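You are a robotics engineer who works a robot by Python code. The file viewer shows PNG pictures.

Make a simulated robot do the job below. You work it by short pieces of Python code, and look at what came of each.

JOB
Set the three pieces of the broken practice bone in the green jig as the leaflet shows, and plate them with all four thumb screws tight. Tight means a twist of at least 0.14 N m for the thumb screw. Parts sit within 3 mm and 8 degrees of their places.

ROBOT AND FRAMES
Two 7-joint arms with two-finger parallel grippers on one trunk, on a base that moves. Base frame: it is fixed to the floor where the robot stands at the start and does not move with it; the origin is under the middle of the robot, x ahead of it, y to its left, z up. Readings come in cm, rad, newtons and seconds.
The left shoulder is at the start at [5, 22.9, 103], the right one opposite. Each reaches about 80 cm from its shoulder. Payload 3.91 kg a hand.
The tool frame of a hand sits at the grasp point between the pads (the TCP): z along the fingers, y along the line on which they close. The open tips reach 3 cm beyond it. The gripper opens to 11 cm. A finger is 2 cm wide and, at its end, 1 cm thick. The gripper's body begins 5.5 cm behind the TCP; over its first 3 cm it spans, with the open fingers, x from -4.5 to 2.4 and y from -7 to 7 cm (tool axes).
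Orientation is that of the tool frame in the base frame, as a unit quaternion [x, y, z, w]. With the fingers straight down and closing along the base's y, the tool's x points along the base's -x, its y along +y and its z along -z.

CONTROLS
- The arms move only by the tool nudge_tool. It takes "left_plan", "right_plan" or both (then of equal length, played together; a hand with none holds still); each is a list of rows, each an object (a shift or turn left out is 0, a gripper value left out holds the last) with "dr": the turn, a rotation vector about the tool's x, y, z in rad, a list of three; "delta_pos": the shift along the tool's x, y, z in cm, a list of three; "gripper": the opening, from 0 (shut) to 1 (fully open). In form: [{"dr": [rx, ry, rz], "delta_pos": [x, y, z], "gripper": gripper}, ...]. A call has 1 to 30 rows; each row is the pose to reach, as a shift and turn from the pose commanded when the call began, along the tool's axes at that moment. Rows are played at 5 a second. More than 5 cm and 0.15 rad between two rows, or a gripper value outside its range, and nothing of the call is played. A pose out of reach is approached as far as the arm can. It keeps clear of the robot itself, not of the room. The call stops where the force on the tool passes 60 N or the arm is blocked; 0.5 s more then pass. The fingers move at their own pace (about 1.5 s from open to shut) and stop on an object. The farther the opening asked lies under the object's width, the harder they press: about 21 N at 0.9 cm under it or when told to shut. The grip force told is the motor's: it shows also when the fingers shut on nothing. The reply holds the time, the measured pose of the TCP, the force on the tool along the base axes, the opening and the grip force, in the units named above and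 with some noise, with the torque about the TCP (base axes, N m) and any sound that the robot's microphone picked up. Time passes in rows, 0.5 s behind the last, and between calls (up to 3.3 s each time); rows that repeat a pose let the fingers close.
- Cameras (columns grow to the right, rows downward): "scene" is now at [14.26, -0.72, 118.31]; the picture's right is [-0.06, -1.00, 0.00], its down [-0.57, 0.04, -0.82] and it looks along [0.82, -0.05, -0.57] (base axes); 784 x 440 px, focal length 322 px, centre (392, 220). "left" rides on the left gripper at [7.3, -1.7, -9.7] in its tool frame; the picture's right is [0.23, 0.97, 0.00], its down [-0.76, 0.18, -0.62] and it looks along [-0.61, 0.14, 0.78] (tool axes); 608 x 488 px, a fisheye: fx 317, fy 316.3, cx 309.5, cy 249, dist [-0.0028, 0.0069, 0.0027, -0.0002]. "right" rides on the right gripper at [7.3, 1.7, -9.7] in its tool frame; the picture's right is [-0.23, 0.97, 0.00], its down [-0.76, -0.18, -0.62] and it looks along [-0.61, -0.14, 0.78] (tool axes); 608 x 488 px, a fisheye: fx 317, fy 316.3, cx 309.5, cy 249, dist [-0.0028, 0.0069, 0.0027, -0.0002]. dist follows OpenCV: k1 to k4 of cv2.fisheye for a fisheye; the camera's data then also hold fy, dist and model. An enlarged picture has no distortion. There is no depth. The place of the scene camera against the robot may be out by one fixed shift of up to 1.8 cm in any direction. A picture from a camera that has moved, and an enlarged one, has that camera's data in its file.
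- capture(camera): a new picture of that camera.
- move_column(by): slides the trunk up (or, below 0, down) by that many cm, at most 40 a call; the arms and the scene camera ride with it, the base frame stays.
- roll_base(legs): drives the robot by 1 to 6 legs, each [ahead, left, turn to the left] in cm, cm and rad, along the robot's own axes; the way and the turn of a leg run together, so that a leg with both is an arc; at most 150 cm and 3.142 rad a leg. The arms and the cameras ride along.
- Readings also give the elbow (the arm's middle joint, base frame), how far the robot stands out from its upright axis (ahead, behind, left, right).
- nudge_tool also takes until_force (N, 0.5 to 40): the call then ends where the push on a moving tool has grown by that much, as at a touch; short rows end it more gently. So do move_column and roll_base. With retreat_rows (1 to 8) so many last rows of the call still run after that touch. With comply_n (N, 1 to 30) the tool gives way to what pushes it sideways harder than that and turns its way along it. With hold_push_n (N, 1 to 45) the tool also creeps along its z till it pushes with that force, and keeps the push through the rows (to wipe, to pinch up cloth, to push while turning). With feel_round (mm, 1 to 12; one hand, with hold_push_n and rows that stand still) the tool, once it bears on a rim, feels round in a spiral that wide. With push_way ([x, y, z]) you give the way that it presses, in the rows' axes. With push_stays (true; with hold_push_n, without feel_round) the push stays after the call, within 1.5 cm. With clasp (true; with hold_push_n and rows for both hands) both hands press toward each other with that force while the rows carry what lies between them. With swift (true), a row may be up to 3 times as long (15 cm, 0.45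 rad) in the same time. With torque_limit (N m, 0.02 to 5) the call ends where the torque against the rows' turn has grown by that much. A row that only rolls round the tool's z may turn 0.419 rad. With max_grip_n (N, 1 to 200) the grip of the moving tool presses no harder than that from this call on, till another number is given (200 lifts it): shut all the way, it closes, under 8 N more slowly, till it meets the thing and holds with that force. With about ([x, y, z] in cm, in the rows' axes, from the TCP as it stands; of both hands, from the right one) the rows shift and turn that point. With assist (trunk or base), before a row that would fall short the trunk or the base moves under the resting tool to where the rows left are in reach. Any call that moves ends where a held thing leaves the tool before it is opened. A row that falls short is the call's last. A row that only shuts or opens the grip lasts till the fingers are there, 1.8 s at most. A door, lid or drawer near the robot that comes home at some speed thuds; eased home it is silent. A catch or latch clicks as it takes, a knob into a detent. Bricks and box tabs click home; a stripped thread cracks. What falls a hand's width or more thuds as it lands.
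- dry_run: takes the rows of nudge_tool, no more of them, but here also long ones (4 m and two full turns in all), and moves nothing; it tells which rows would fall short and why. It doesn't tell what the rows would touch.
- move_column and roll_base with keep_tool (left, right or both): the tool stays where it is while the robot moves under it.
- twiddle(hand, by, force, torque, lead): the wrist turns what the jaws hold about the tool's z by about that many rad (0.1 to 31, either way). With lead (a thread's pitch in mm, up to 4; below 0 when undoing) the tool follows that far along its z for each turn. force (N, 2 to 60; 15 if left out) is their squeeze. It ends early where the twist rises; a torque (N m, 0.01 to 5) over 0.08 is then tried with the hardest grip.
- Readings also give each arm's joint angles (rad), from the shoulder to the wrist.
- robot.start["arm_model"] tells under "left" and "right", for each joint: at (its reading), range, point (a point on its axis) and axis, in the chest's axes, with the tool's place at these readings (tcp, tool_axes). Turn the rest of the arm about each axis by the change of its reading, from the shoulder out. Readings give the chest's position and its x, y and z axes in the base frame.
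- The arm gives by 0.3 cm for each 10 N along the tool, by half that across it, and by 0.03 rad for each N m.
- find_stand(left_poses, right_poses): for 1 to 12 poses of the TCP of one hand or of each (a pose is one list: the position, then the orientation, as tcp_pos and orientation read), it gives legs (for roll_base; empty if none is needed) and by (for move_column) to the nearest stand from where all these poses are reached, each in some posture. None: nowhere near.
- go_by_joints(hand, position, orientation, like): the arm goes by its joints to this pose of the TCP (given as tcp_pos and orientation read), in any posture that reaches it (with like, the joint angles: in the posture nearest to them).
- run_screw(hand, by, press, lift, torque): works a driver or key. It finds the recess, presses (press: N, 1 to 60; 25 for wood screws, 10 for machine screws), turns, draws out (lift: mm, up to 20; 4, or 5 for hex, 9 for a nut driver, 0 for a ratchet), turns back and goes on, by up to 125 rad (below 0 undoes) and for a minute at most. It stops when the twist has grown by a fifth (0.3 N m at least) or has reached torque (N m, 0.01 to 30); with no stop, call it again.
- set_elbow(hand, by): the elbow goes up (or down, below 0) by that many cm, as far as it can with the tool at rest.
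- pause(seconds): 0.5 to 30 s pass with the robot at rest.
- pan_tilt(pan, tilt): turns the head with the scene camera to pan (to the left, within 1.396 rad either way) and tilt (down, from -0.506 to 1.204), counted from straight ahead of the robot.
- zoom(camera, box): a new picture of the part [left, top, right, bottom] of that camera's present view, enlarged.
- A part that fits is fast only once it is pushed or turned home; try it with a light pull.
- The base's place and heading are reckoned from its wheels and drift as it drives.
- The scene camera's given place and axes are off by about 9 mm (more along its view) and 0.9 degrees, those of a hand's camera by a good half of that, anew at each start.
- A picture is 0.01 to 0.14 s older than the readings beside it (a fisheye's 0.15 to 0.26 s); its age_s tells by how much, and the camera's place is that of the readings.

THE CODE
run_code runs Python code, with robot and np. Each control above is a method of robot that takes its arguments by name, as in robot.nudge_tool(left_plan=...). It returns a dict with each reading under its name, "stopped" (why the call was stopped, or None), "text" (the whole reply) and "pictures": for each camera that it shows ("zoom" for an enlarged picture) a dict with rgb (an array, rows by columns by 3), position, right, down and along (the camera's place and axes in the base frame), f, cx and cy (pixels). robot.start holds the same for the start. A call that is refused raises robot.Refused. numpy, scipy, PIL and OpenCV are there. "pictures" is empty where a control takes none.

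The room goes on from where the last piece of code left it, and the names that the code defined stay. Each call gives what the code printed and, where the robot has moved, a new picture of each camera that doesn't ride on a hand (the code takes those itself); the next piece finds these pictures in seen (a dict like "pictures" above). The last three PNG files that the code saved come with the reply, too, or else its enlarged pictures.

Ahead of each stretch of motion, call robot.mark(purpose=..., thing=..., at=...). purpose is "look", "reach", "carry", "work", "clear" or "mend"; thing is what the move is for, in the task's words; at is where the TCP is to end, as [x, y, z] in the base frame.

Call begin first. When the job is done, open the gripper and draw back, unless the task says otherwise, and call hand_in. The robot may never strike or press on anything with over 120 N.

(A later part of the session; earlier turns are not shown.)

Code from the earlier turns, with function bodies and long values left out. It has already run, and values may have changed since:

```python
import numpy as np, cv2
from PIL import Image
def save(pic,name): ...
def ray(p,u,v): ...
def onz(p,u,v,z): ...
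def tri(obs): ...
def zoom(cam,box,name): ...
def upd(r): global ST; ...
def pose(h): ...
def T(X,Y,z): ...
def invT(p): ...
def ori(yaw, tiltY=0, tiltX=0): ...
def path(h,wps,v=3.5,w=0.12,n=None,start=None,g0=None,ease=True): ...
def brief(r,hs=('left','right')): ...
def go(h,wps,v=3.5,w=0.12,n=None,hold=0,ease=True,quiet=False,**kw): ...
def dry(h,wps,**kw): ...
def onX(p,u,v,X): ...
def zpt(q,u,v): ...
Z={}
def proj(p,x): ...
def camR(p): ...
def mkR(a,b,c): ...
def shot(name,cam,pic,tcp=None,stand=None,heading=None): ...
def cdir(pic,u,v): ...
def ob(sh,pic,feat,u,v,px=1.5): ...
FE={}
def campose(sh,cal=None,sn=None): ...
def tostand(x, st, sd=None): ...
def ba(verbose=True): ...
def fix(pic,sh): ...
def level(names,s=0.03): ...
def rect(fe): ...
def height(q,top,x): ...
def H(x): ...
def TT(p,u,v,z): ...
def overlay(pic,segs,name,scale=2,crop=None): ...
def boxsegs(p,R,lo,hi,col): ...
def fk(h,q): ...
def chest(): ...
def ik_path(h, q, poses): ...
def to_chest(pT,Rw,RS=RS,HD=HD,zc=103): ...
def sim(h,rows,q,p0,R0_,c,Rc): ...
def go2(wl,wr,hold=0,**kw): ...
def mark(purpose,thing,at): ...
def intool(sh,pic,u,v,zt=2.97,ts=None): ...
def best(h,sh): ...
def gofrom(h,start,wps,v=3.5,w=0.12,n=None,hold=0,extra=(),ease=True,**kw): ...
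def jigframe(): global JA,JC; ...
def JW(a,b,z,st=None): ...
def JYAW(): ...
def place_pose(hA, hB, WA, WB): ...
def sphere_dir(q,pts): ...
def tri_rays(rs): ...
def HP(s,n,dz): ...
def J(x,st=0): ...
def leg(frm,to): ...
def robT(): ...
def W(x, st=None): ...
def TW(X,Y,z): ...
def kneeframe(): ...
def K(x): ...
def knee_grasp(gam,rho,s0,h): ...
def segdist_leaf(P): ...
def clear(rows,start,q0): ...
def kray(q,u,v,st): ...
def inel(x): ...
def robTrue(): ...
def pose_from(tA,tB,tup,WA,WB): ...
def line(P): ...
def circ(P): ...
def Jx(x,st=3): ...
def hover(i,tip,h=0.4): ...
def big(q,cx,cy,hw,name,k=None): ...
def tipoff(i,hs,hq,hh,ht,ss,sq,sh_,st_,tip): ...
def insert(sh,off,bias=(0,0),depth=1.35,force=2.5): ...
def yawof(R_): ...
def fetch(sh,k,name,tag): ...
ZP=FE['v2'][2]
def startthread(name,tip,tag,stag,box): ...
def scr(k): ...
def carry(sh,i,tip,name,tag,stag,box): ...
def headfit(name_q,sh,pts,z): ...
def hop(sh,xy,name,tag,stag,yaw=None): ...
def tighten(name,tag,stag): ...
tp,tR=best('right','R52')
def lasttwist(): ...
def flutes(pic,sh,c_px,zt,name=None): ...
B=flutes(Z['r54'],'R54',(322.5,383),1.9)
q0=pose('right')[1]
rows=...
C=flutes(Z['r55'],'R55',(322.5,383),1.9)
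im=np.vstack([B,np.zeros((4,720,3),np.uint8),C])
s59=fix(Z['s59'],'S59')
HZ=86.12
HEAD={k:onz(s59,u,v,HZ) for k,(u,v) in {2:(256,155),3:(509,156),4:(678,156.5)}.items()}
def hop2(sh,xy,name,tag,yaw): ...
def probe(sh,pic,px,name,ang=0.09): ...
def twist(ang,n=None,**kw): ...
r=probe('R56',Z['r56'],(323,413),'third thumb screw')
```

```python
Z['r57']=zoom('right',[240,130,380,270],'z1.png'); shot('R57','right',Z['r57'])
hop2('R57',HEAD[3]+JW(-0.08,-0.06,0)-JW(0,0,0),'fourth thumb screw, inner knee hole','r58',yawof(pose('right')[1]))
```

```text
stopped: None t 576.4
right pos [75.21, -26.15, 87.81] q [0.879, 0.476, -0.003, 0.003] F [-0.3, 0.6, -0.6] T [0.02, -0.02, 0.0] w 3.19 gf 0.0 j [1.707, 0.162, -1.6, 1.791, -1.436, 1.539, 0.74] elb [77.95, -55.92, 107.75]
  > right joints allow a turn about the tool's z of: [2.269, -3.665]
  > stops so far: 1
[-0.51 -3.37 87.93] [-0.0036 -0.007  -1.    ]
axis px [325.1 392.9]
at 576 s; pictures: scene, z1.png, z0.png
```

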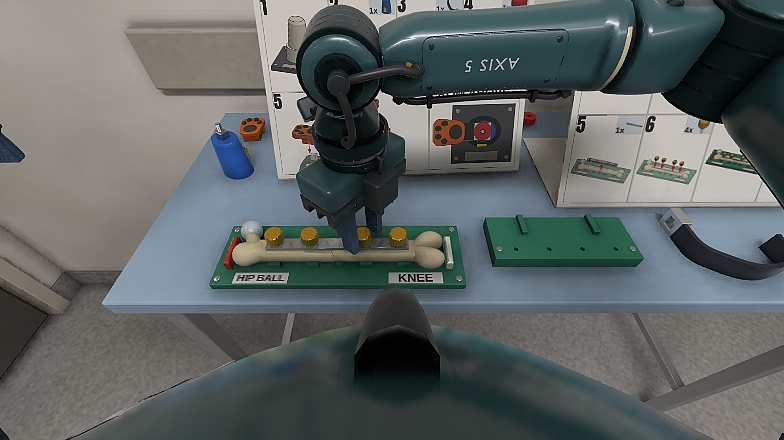

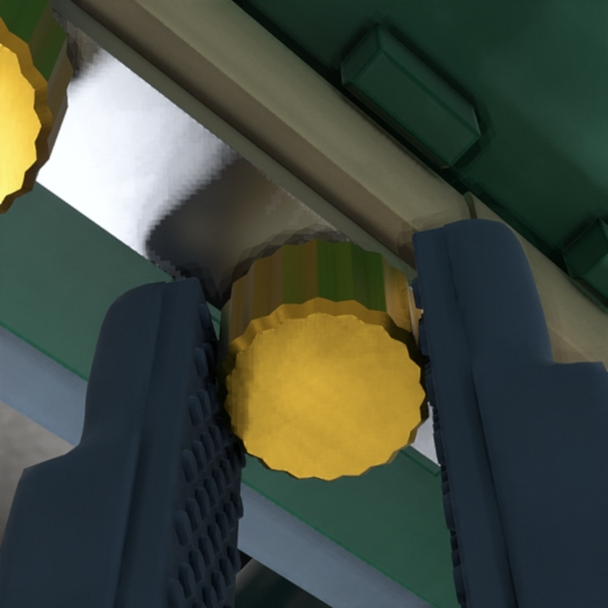

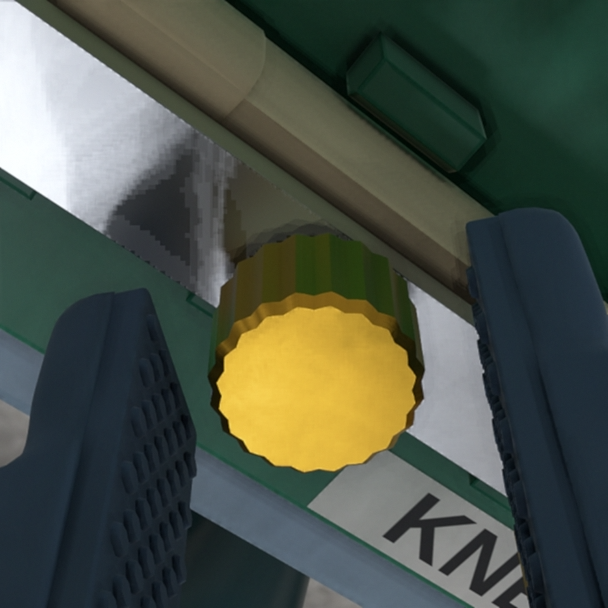

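```python
r=probe('R58',Z['r58'],(317,388.5),'fourth thumb screw')
Z['r59']=zoom('right',[240,130,380,270],'z1.png'); shot('R59','right',Z['r59'])
```

```text
offset [ 0.07 -0.07  1.81]
gripped [-0.1, 0.2, 1.0] [0.01, -0.01, -0.01] 2.08
None F [0.9, -0.3, -0.3] T [0.02, 0.02, 0.14] turned [0.004 0.006 0.088] []
at 578 s; pictures: scene, z1.png
```

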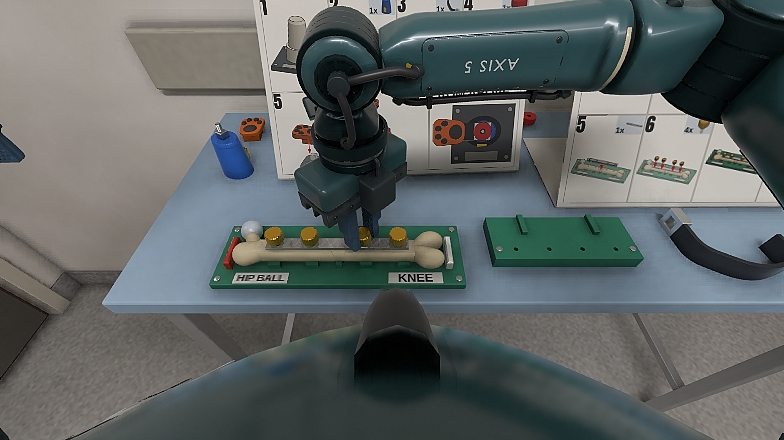

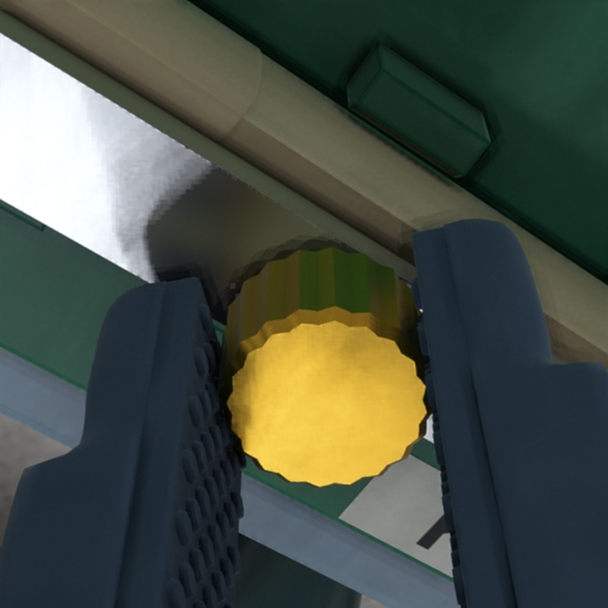

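```python
r=twist(0.16)
Z['r60']=zoom('right',[240,130,380,270],'z1.png'); shot('R60','right',Z['r60'])
A=flutes(Z['r58'],'R58',(317,388.5),1.81); B=flutes(Z['r59'],'R59',(328,403.5),1.8); C=flutes(Z['r60'],'R60',(328,403.5),1.8)
im=np.vstack([A,np.zeros((4,720,3),np.uint8),B,np.zeros((4,720,3),np.uint8),C]); Image.fromarray(im).resize((1440,564),Image.BICUBIC).save('z0.png')
```

```text
None F [1.0, -2.4, -0.2] T [-0.01, -0.03, 0.22] turned [-0.005 -0.003  0.158] []
at 580 s; pictures: scene, z1.png, z0.png
```

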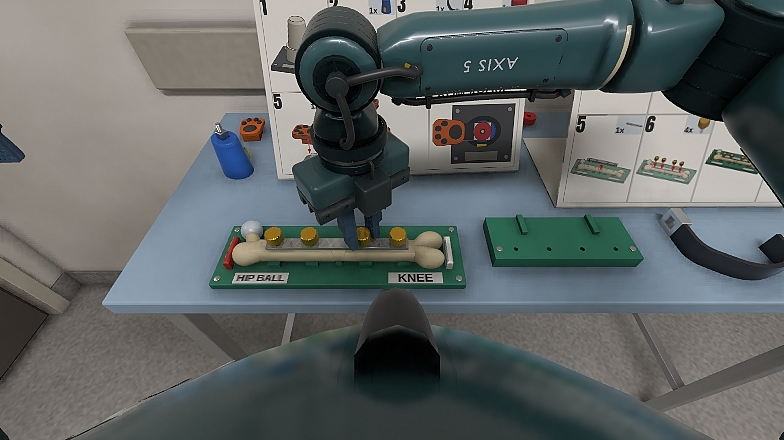

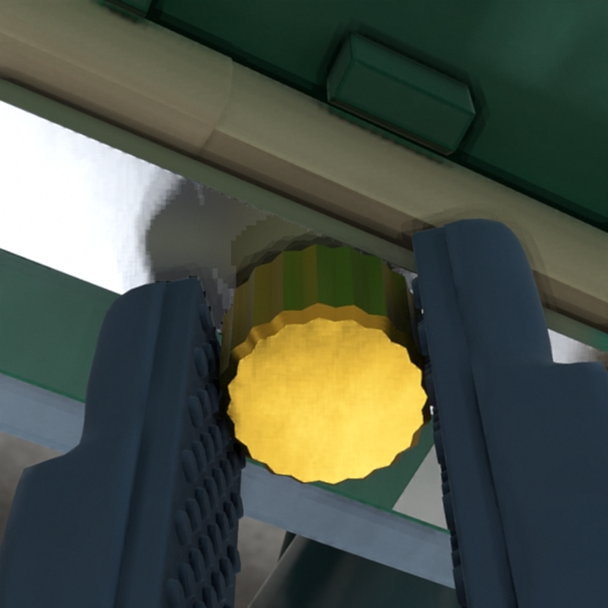

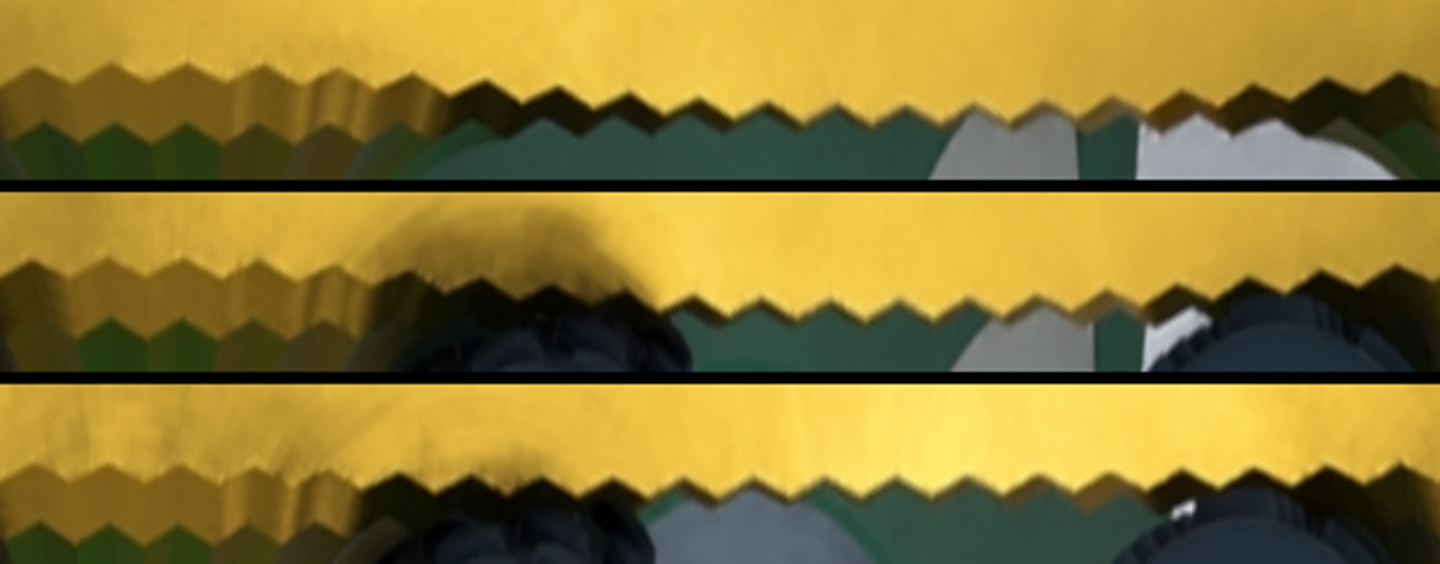

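```python
hop2('R60',HEAD[4]+JW(-0.03,-0.04,0)-JW(0,0,0),'second thumb screw, outer knee hole','r61',yawof(pose('right')[1]))
```

```text
stopped: None t 582.1
right pos [75.73, -30.47, 87.76] q [0.931, 0.364, -0.001, -0.002] F [-0.6, 0.5, -0.9] T [0.01, 0.0, 0.01] w 3.2 gf 0.0 j [1.707, 0.311, -1.607, 1.915, -1.447, 1.529, 0.963] elb [77.41, -60.87, 107.75]
  > right joints allow a turn about the tool's z of: [2.094, -3.84]
  > stops so far: 1
[-0.48 -7.75 87.8 ] [-0.0013  0.0033 -1.    ]
axis px [325.3 400.4]
at 582 s; pictures: scene, z0.png
```

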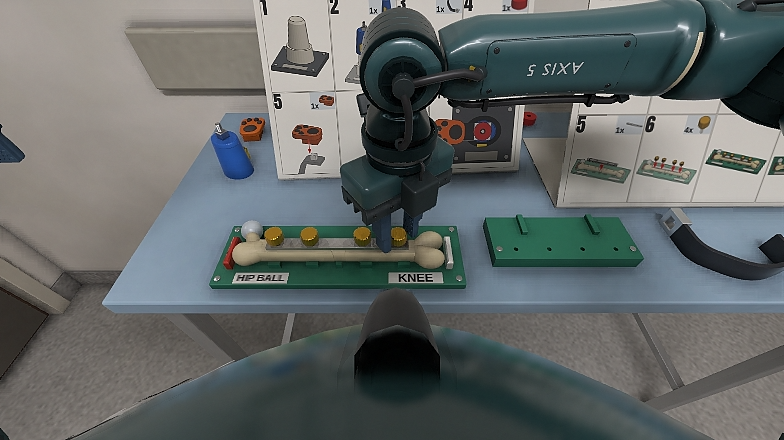

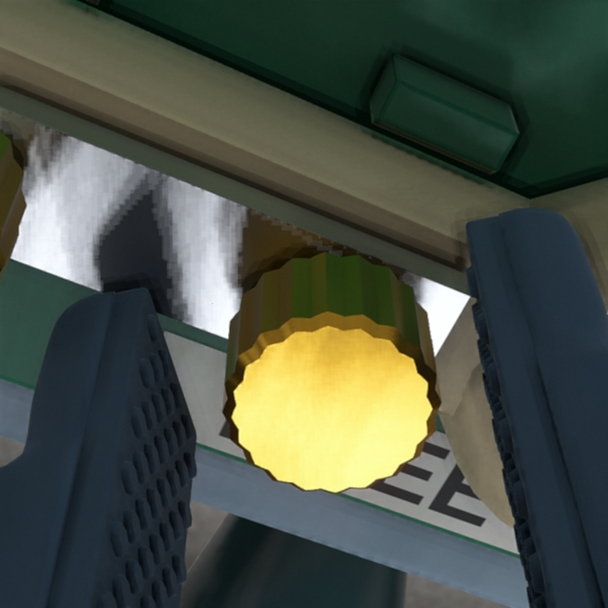

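```python
r=probe('R61',Z['r61'],(332.5,408),'second thumb screw',0.12)
Z['r62']=zoom('right',[240,130,380,270],'z1.png'); shot('R62','right',Z['r62'])
A=flutes(Z['r61'],'R61',(332.5,408),1.68); B=flutes(Z['r62'],'R62',(325,400),1.68)
im=np.vstack([A,np.zeros((4,720,3),np.uint8),B]); Image.fromarray(im).resize((1440,372),Image.BICUBIC).save('z0.png')
```

```text
offset [-0.11  0.05  1.68]
gripped [0.4, 0.2, 0.1] [0.02, -0.01, 0.01] 2.08
None F [1.0, -0.9, -0.4] T [-0.02, -0.06, 0.19] turned [0.001 0.003 0.113] []
at 584 s; pictures: scene, z1.png, z0.png
```

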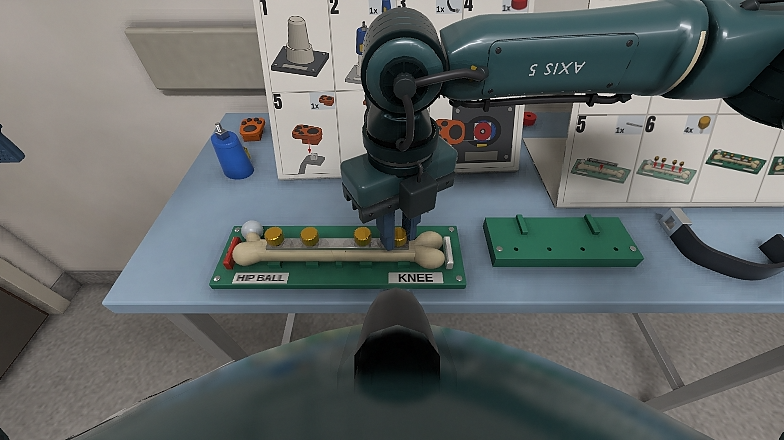

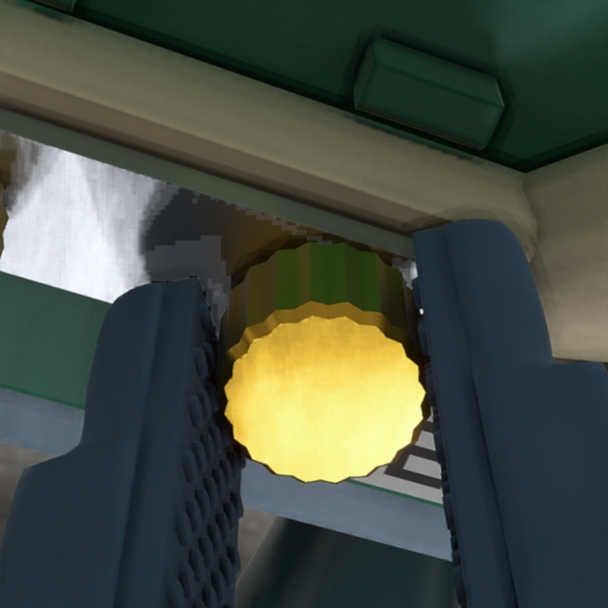

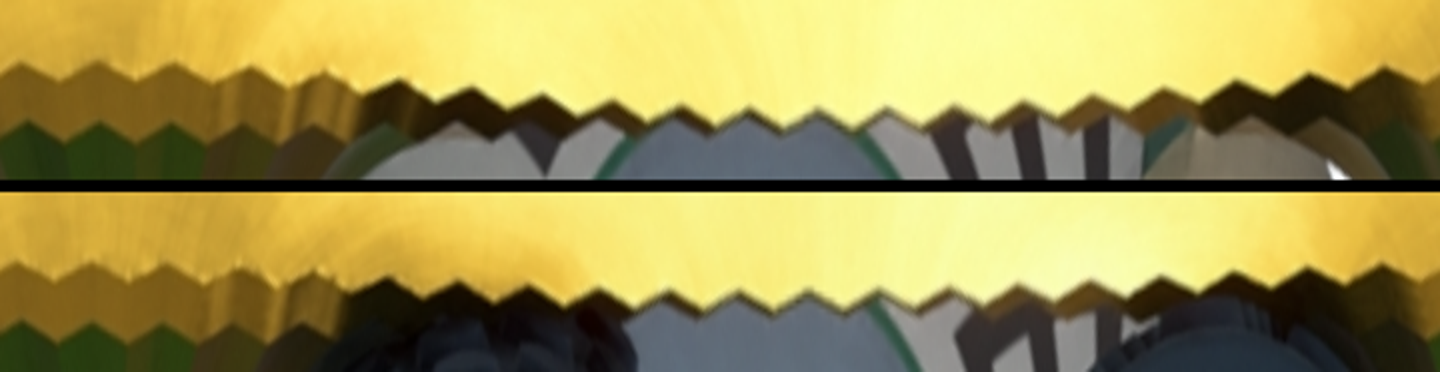

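```python
tp,tR=best('right','R62'); end=JW(-4,-20,99)
mark('clear','plated practice bone in the green jig',end)
rows=[{'gripper':0.29}]+path('right',[(tp+[0,0,3.2],tR,0.3),(end,ori(JYAW()-np.pi/2),0.9)],v=2.5,start=(tp,tR),g0=0.29); rows+=[rows[-1]]*2
r=upd(robot.nudge_tool(right_plan=rows)); brief(r)
Z['sf1']=zoom('scene',[203,205,343,284],'z0.png'); shot('SF','scene',Z['sf1'])
Z['sf2']=zoom('scene',[333,205,473,284],'z1.png')
Z['lf']=zoom('left',[245,200,375,330],'z2.png'); shot('LF','left',Z['lf'])
```

```text
stopped: None t 588.4
left pos [67.66, 5.08, 101.46] q [0.659, 0.752, 0.002, 0.002] F [-0.9, -0.3, 0.0] T [-0.03, 0.02, -0.01] w 4.32 gf 0.2 j [2.063, 1.407, -1.494, 2.084, 1.939, -2.007, -0.787] elb [45.17, 20.0, 106.76]
right pos [73.58, -42.95, 98.83] q [0.67, 0.743, -0.001, 0.002] F [0.6, -0.5, -0.6] T [0.06, -0.02, 0.0] w 9.89 gf 0.0 j [1.859, 0.705, -1.358, 2.145, -1.164, 1.78, -0.058] elb [73.15, -72.16, 110.89]
  > right joints allow a turn about the tool's z of: [3.665, -2.967]
  > stops so far: 1
at 588 s; pictures: scene, z0.png, z1.png, z2.png
```

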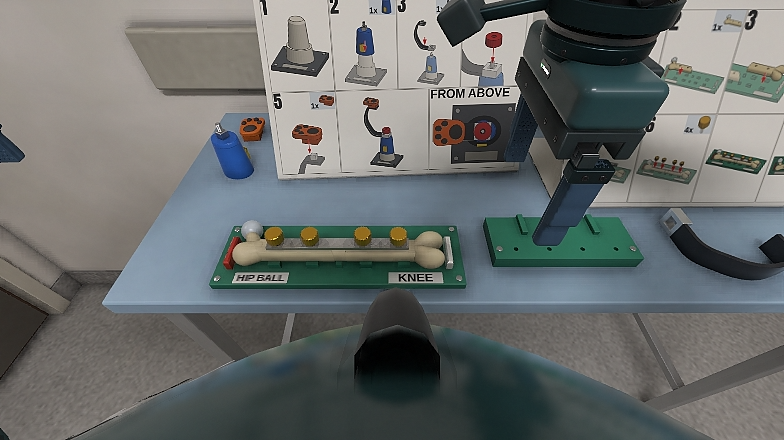

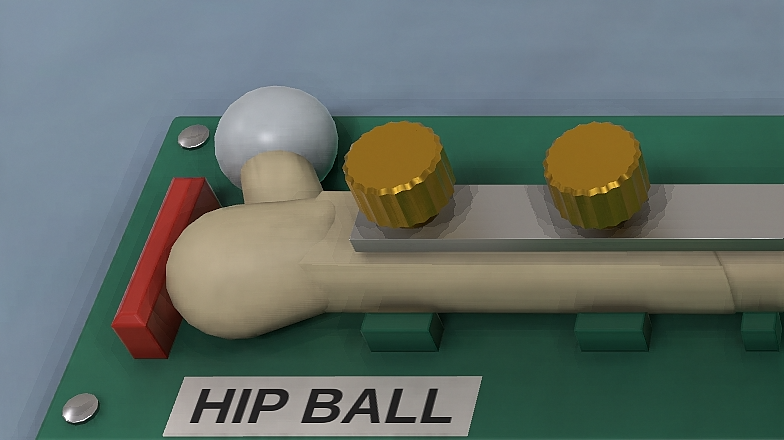

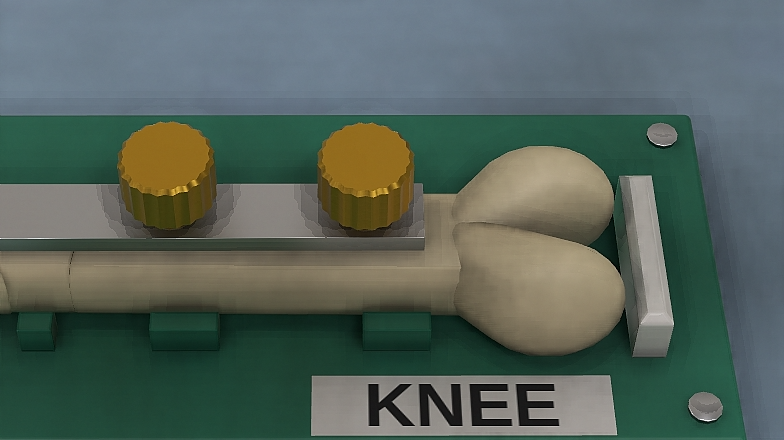

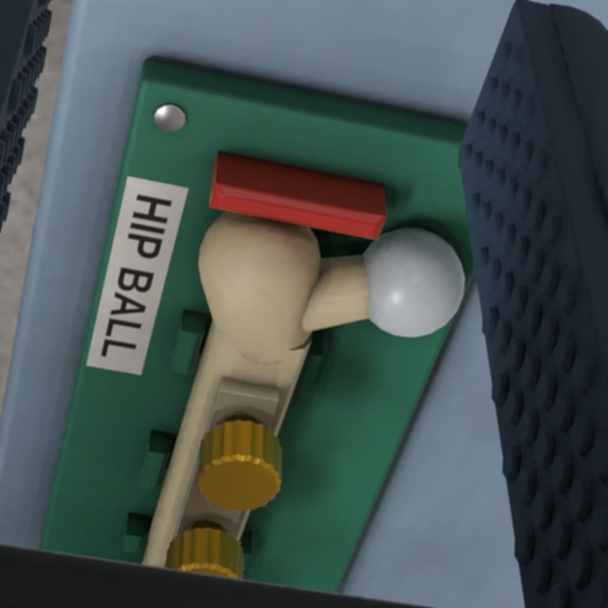

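```python
for q,L in [('sf1',[('jBL',193.5,136),('jFL',80.5,408.5),('lab',482.5,376.5)]),('sf2',[('jBR',662,134.5),('jFR',705,406.5)])]:
    for f,u,v in L: ob('SF',Z[q],f,u,v,1)
ob('LF',Z['lf'],'jFL',169.5,117.5,2); ob('LF',Z['lf'],'lab',141,375,2); ob('LF',Z['lf'],'f1',239.5,482,2); ob('SF',Z['sf1'],'f1',393,154,1)
ba(False); a=fix(Z['sf1'],'SF'); b=fix(Z['sf2'],'SF'); z=FE['f1'][2]; print('head 1',J(FE['f1']))
print('heads',[J(onz(q,u,v,z),3)[:2] for q,u,v in [(a,393,154),(a,593,154.5),(b,165.5,155),(b,366,155.5)]])
print('plate front corners',J(onz(a,350,238.5,ZP),3),J(onz(b,424.5,237,ZP),3),'back',J(onz(b,423,184,ZP),3))
print('joints',J(onz(a,719,258,83.6),3),J(onz(b,71,260,83.6),3))
Rf=robot.capture(camera='right')['pictures']['right']; save(Rf,'right.png')
zoom('scene',[300,222,380,272],'z0.png')
```

```text
head 1 [-0.41  7.93 86.12]
heads [array([-0.39,  7.93]), array([-0.41,  3.4 ]), array([-0.44, -3.3 ]), array([-0.46, -7.82])]
plate front corners [-1.33  9.24 84.19] [-1.31 -9.17 84.19] back [ 0.25 -9.18 84.19]
joints [-1.46  0.79 83.6 ] [-1.52 -0.99 83.6 ]
at 588 s; pictures: right.png, z0.png
```

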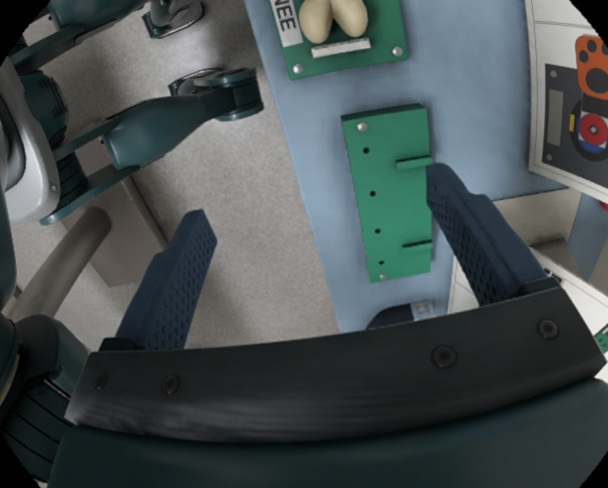

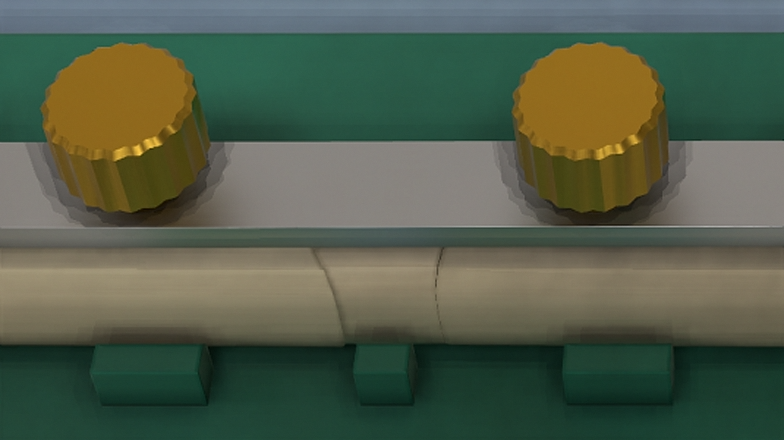

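Request:
hand_in()

```text
Handed in.
```

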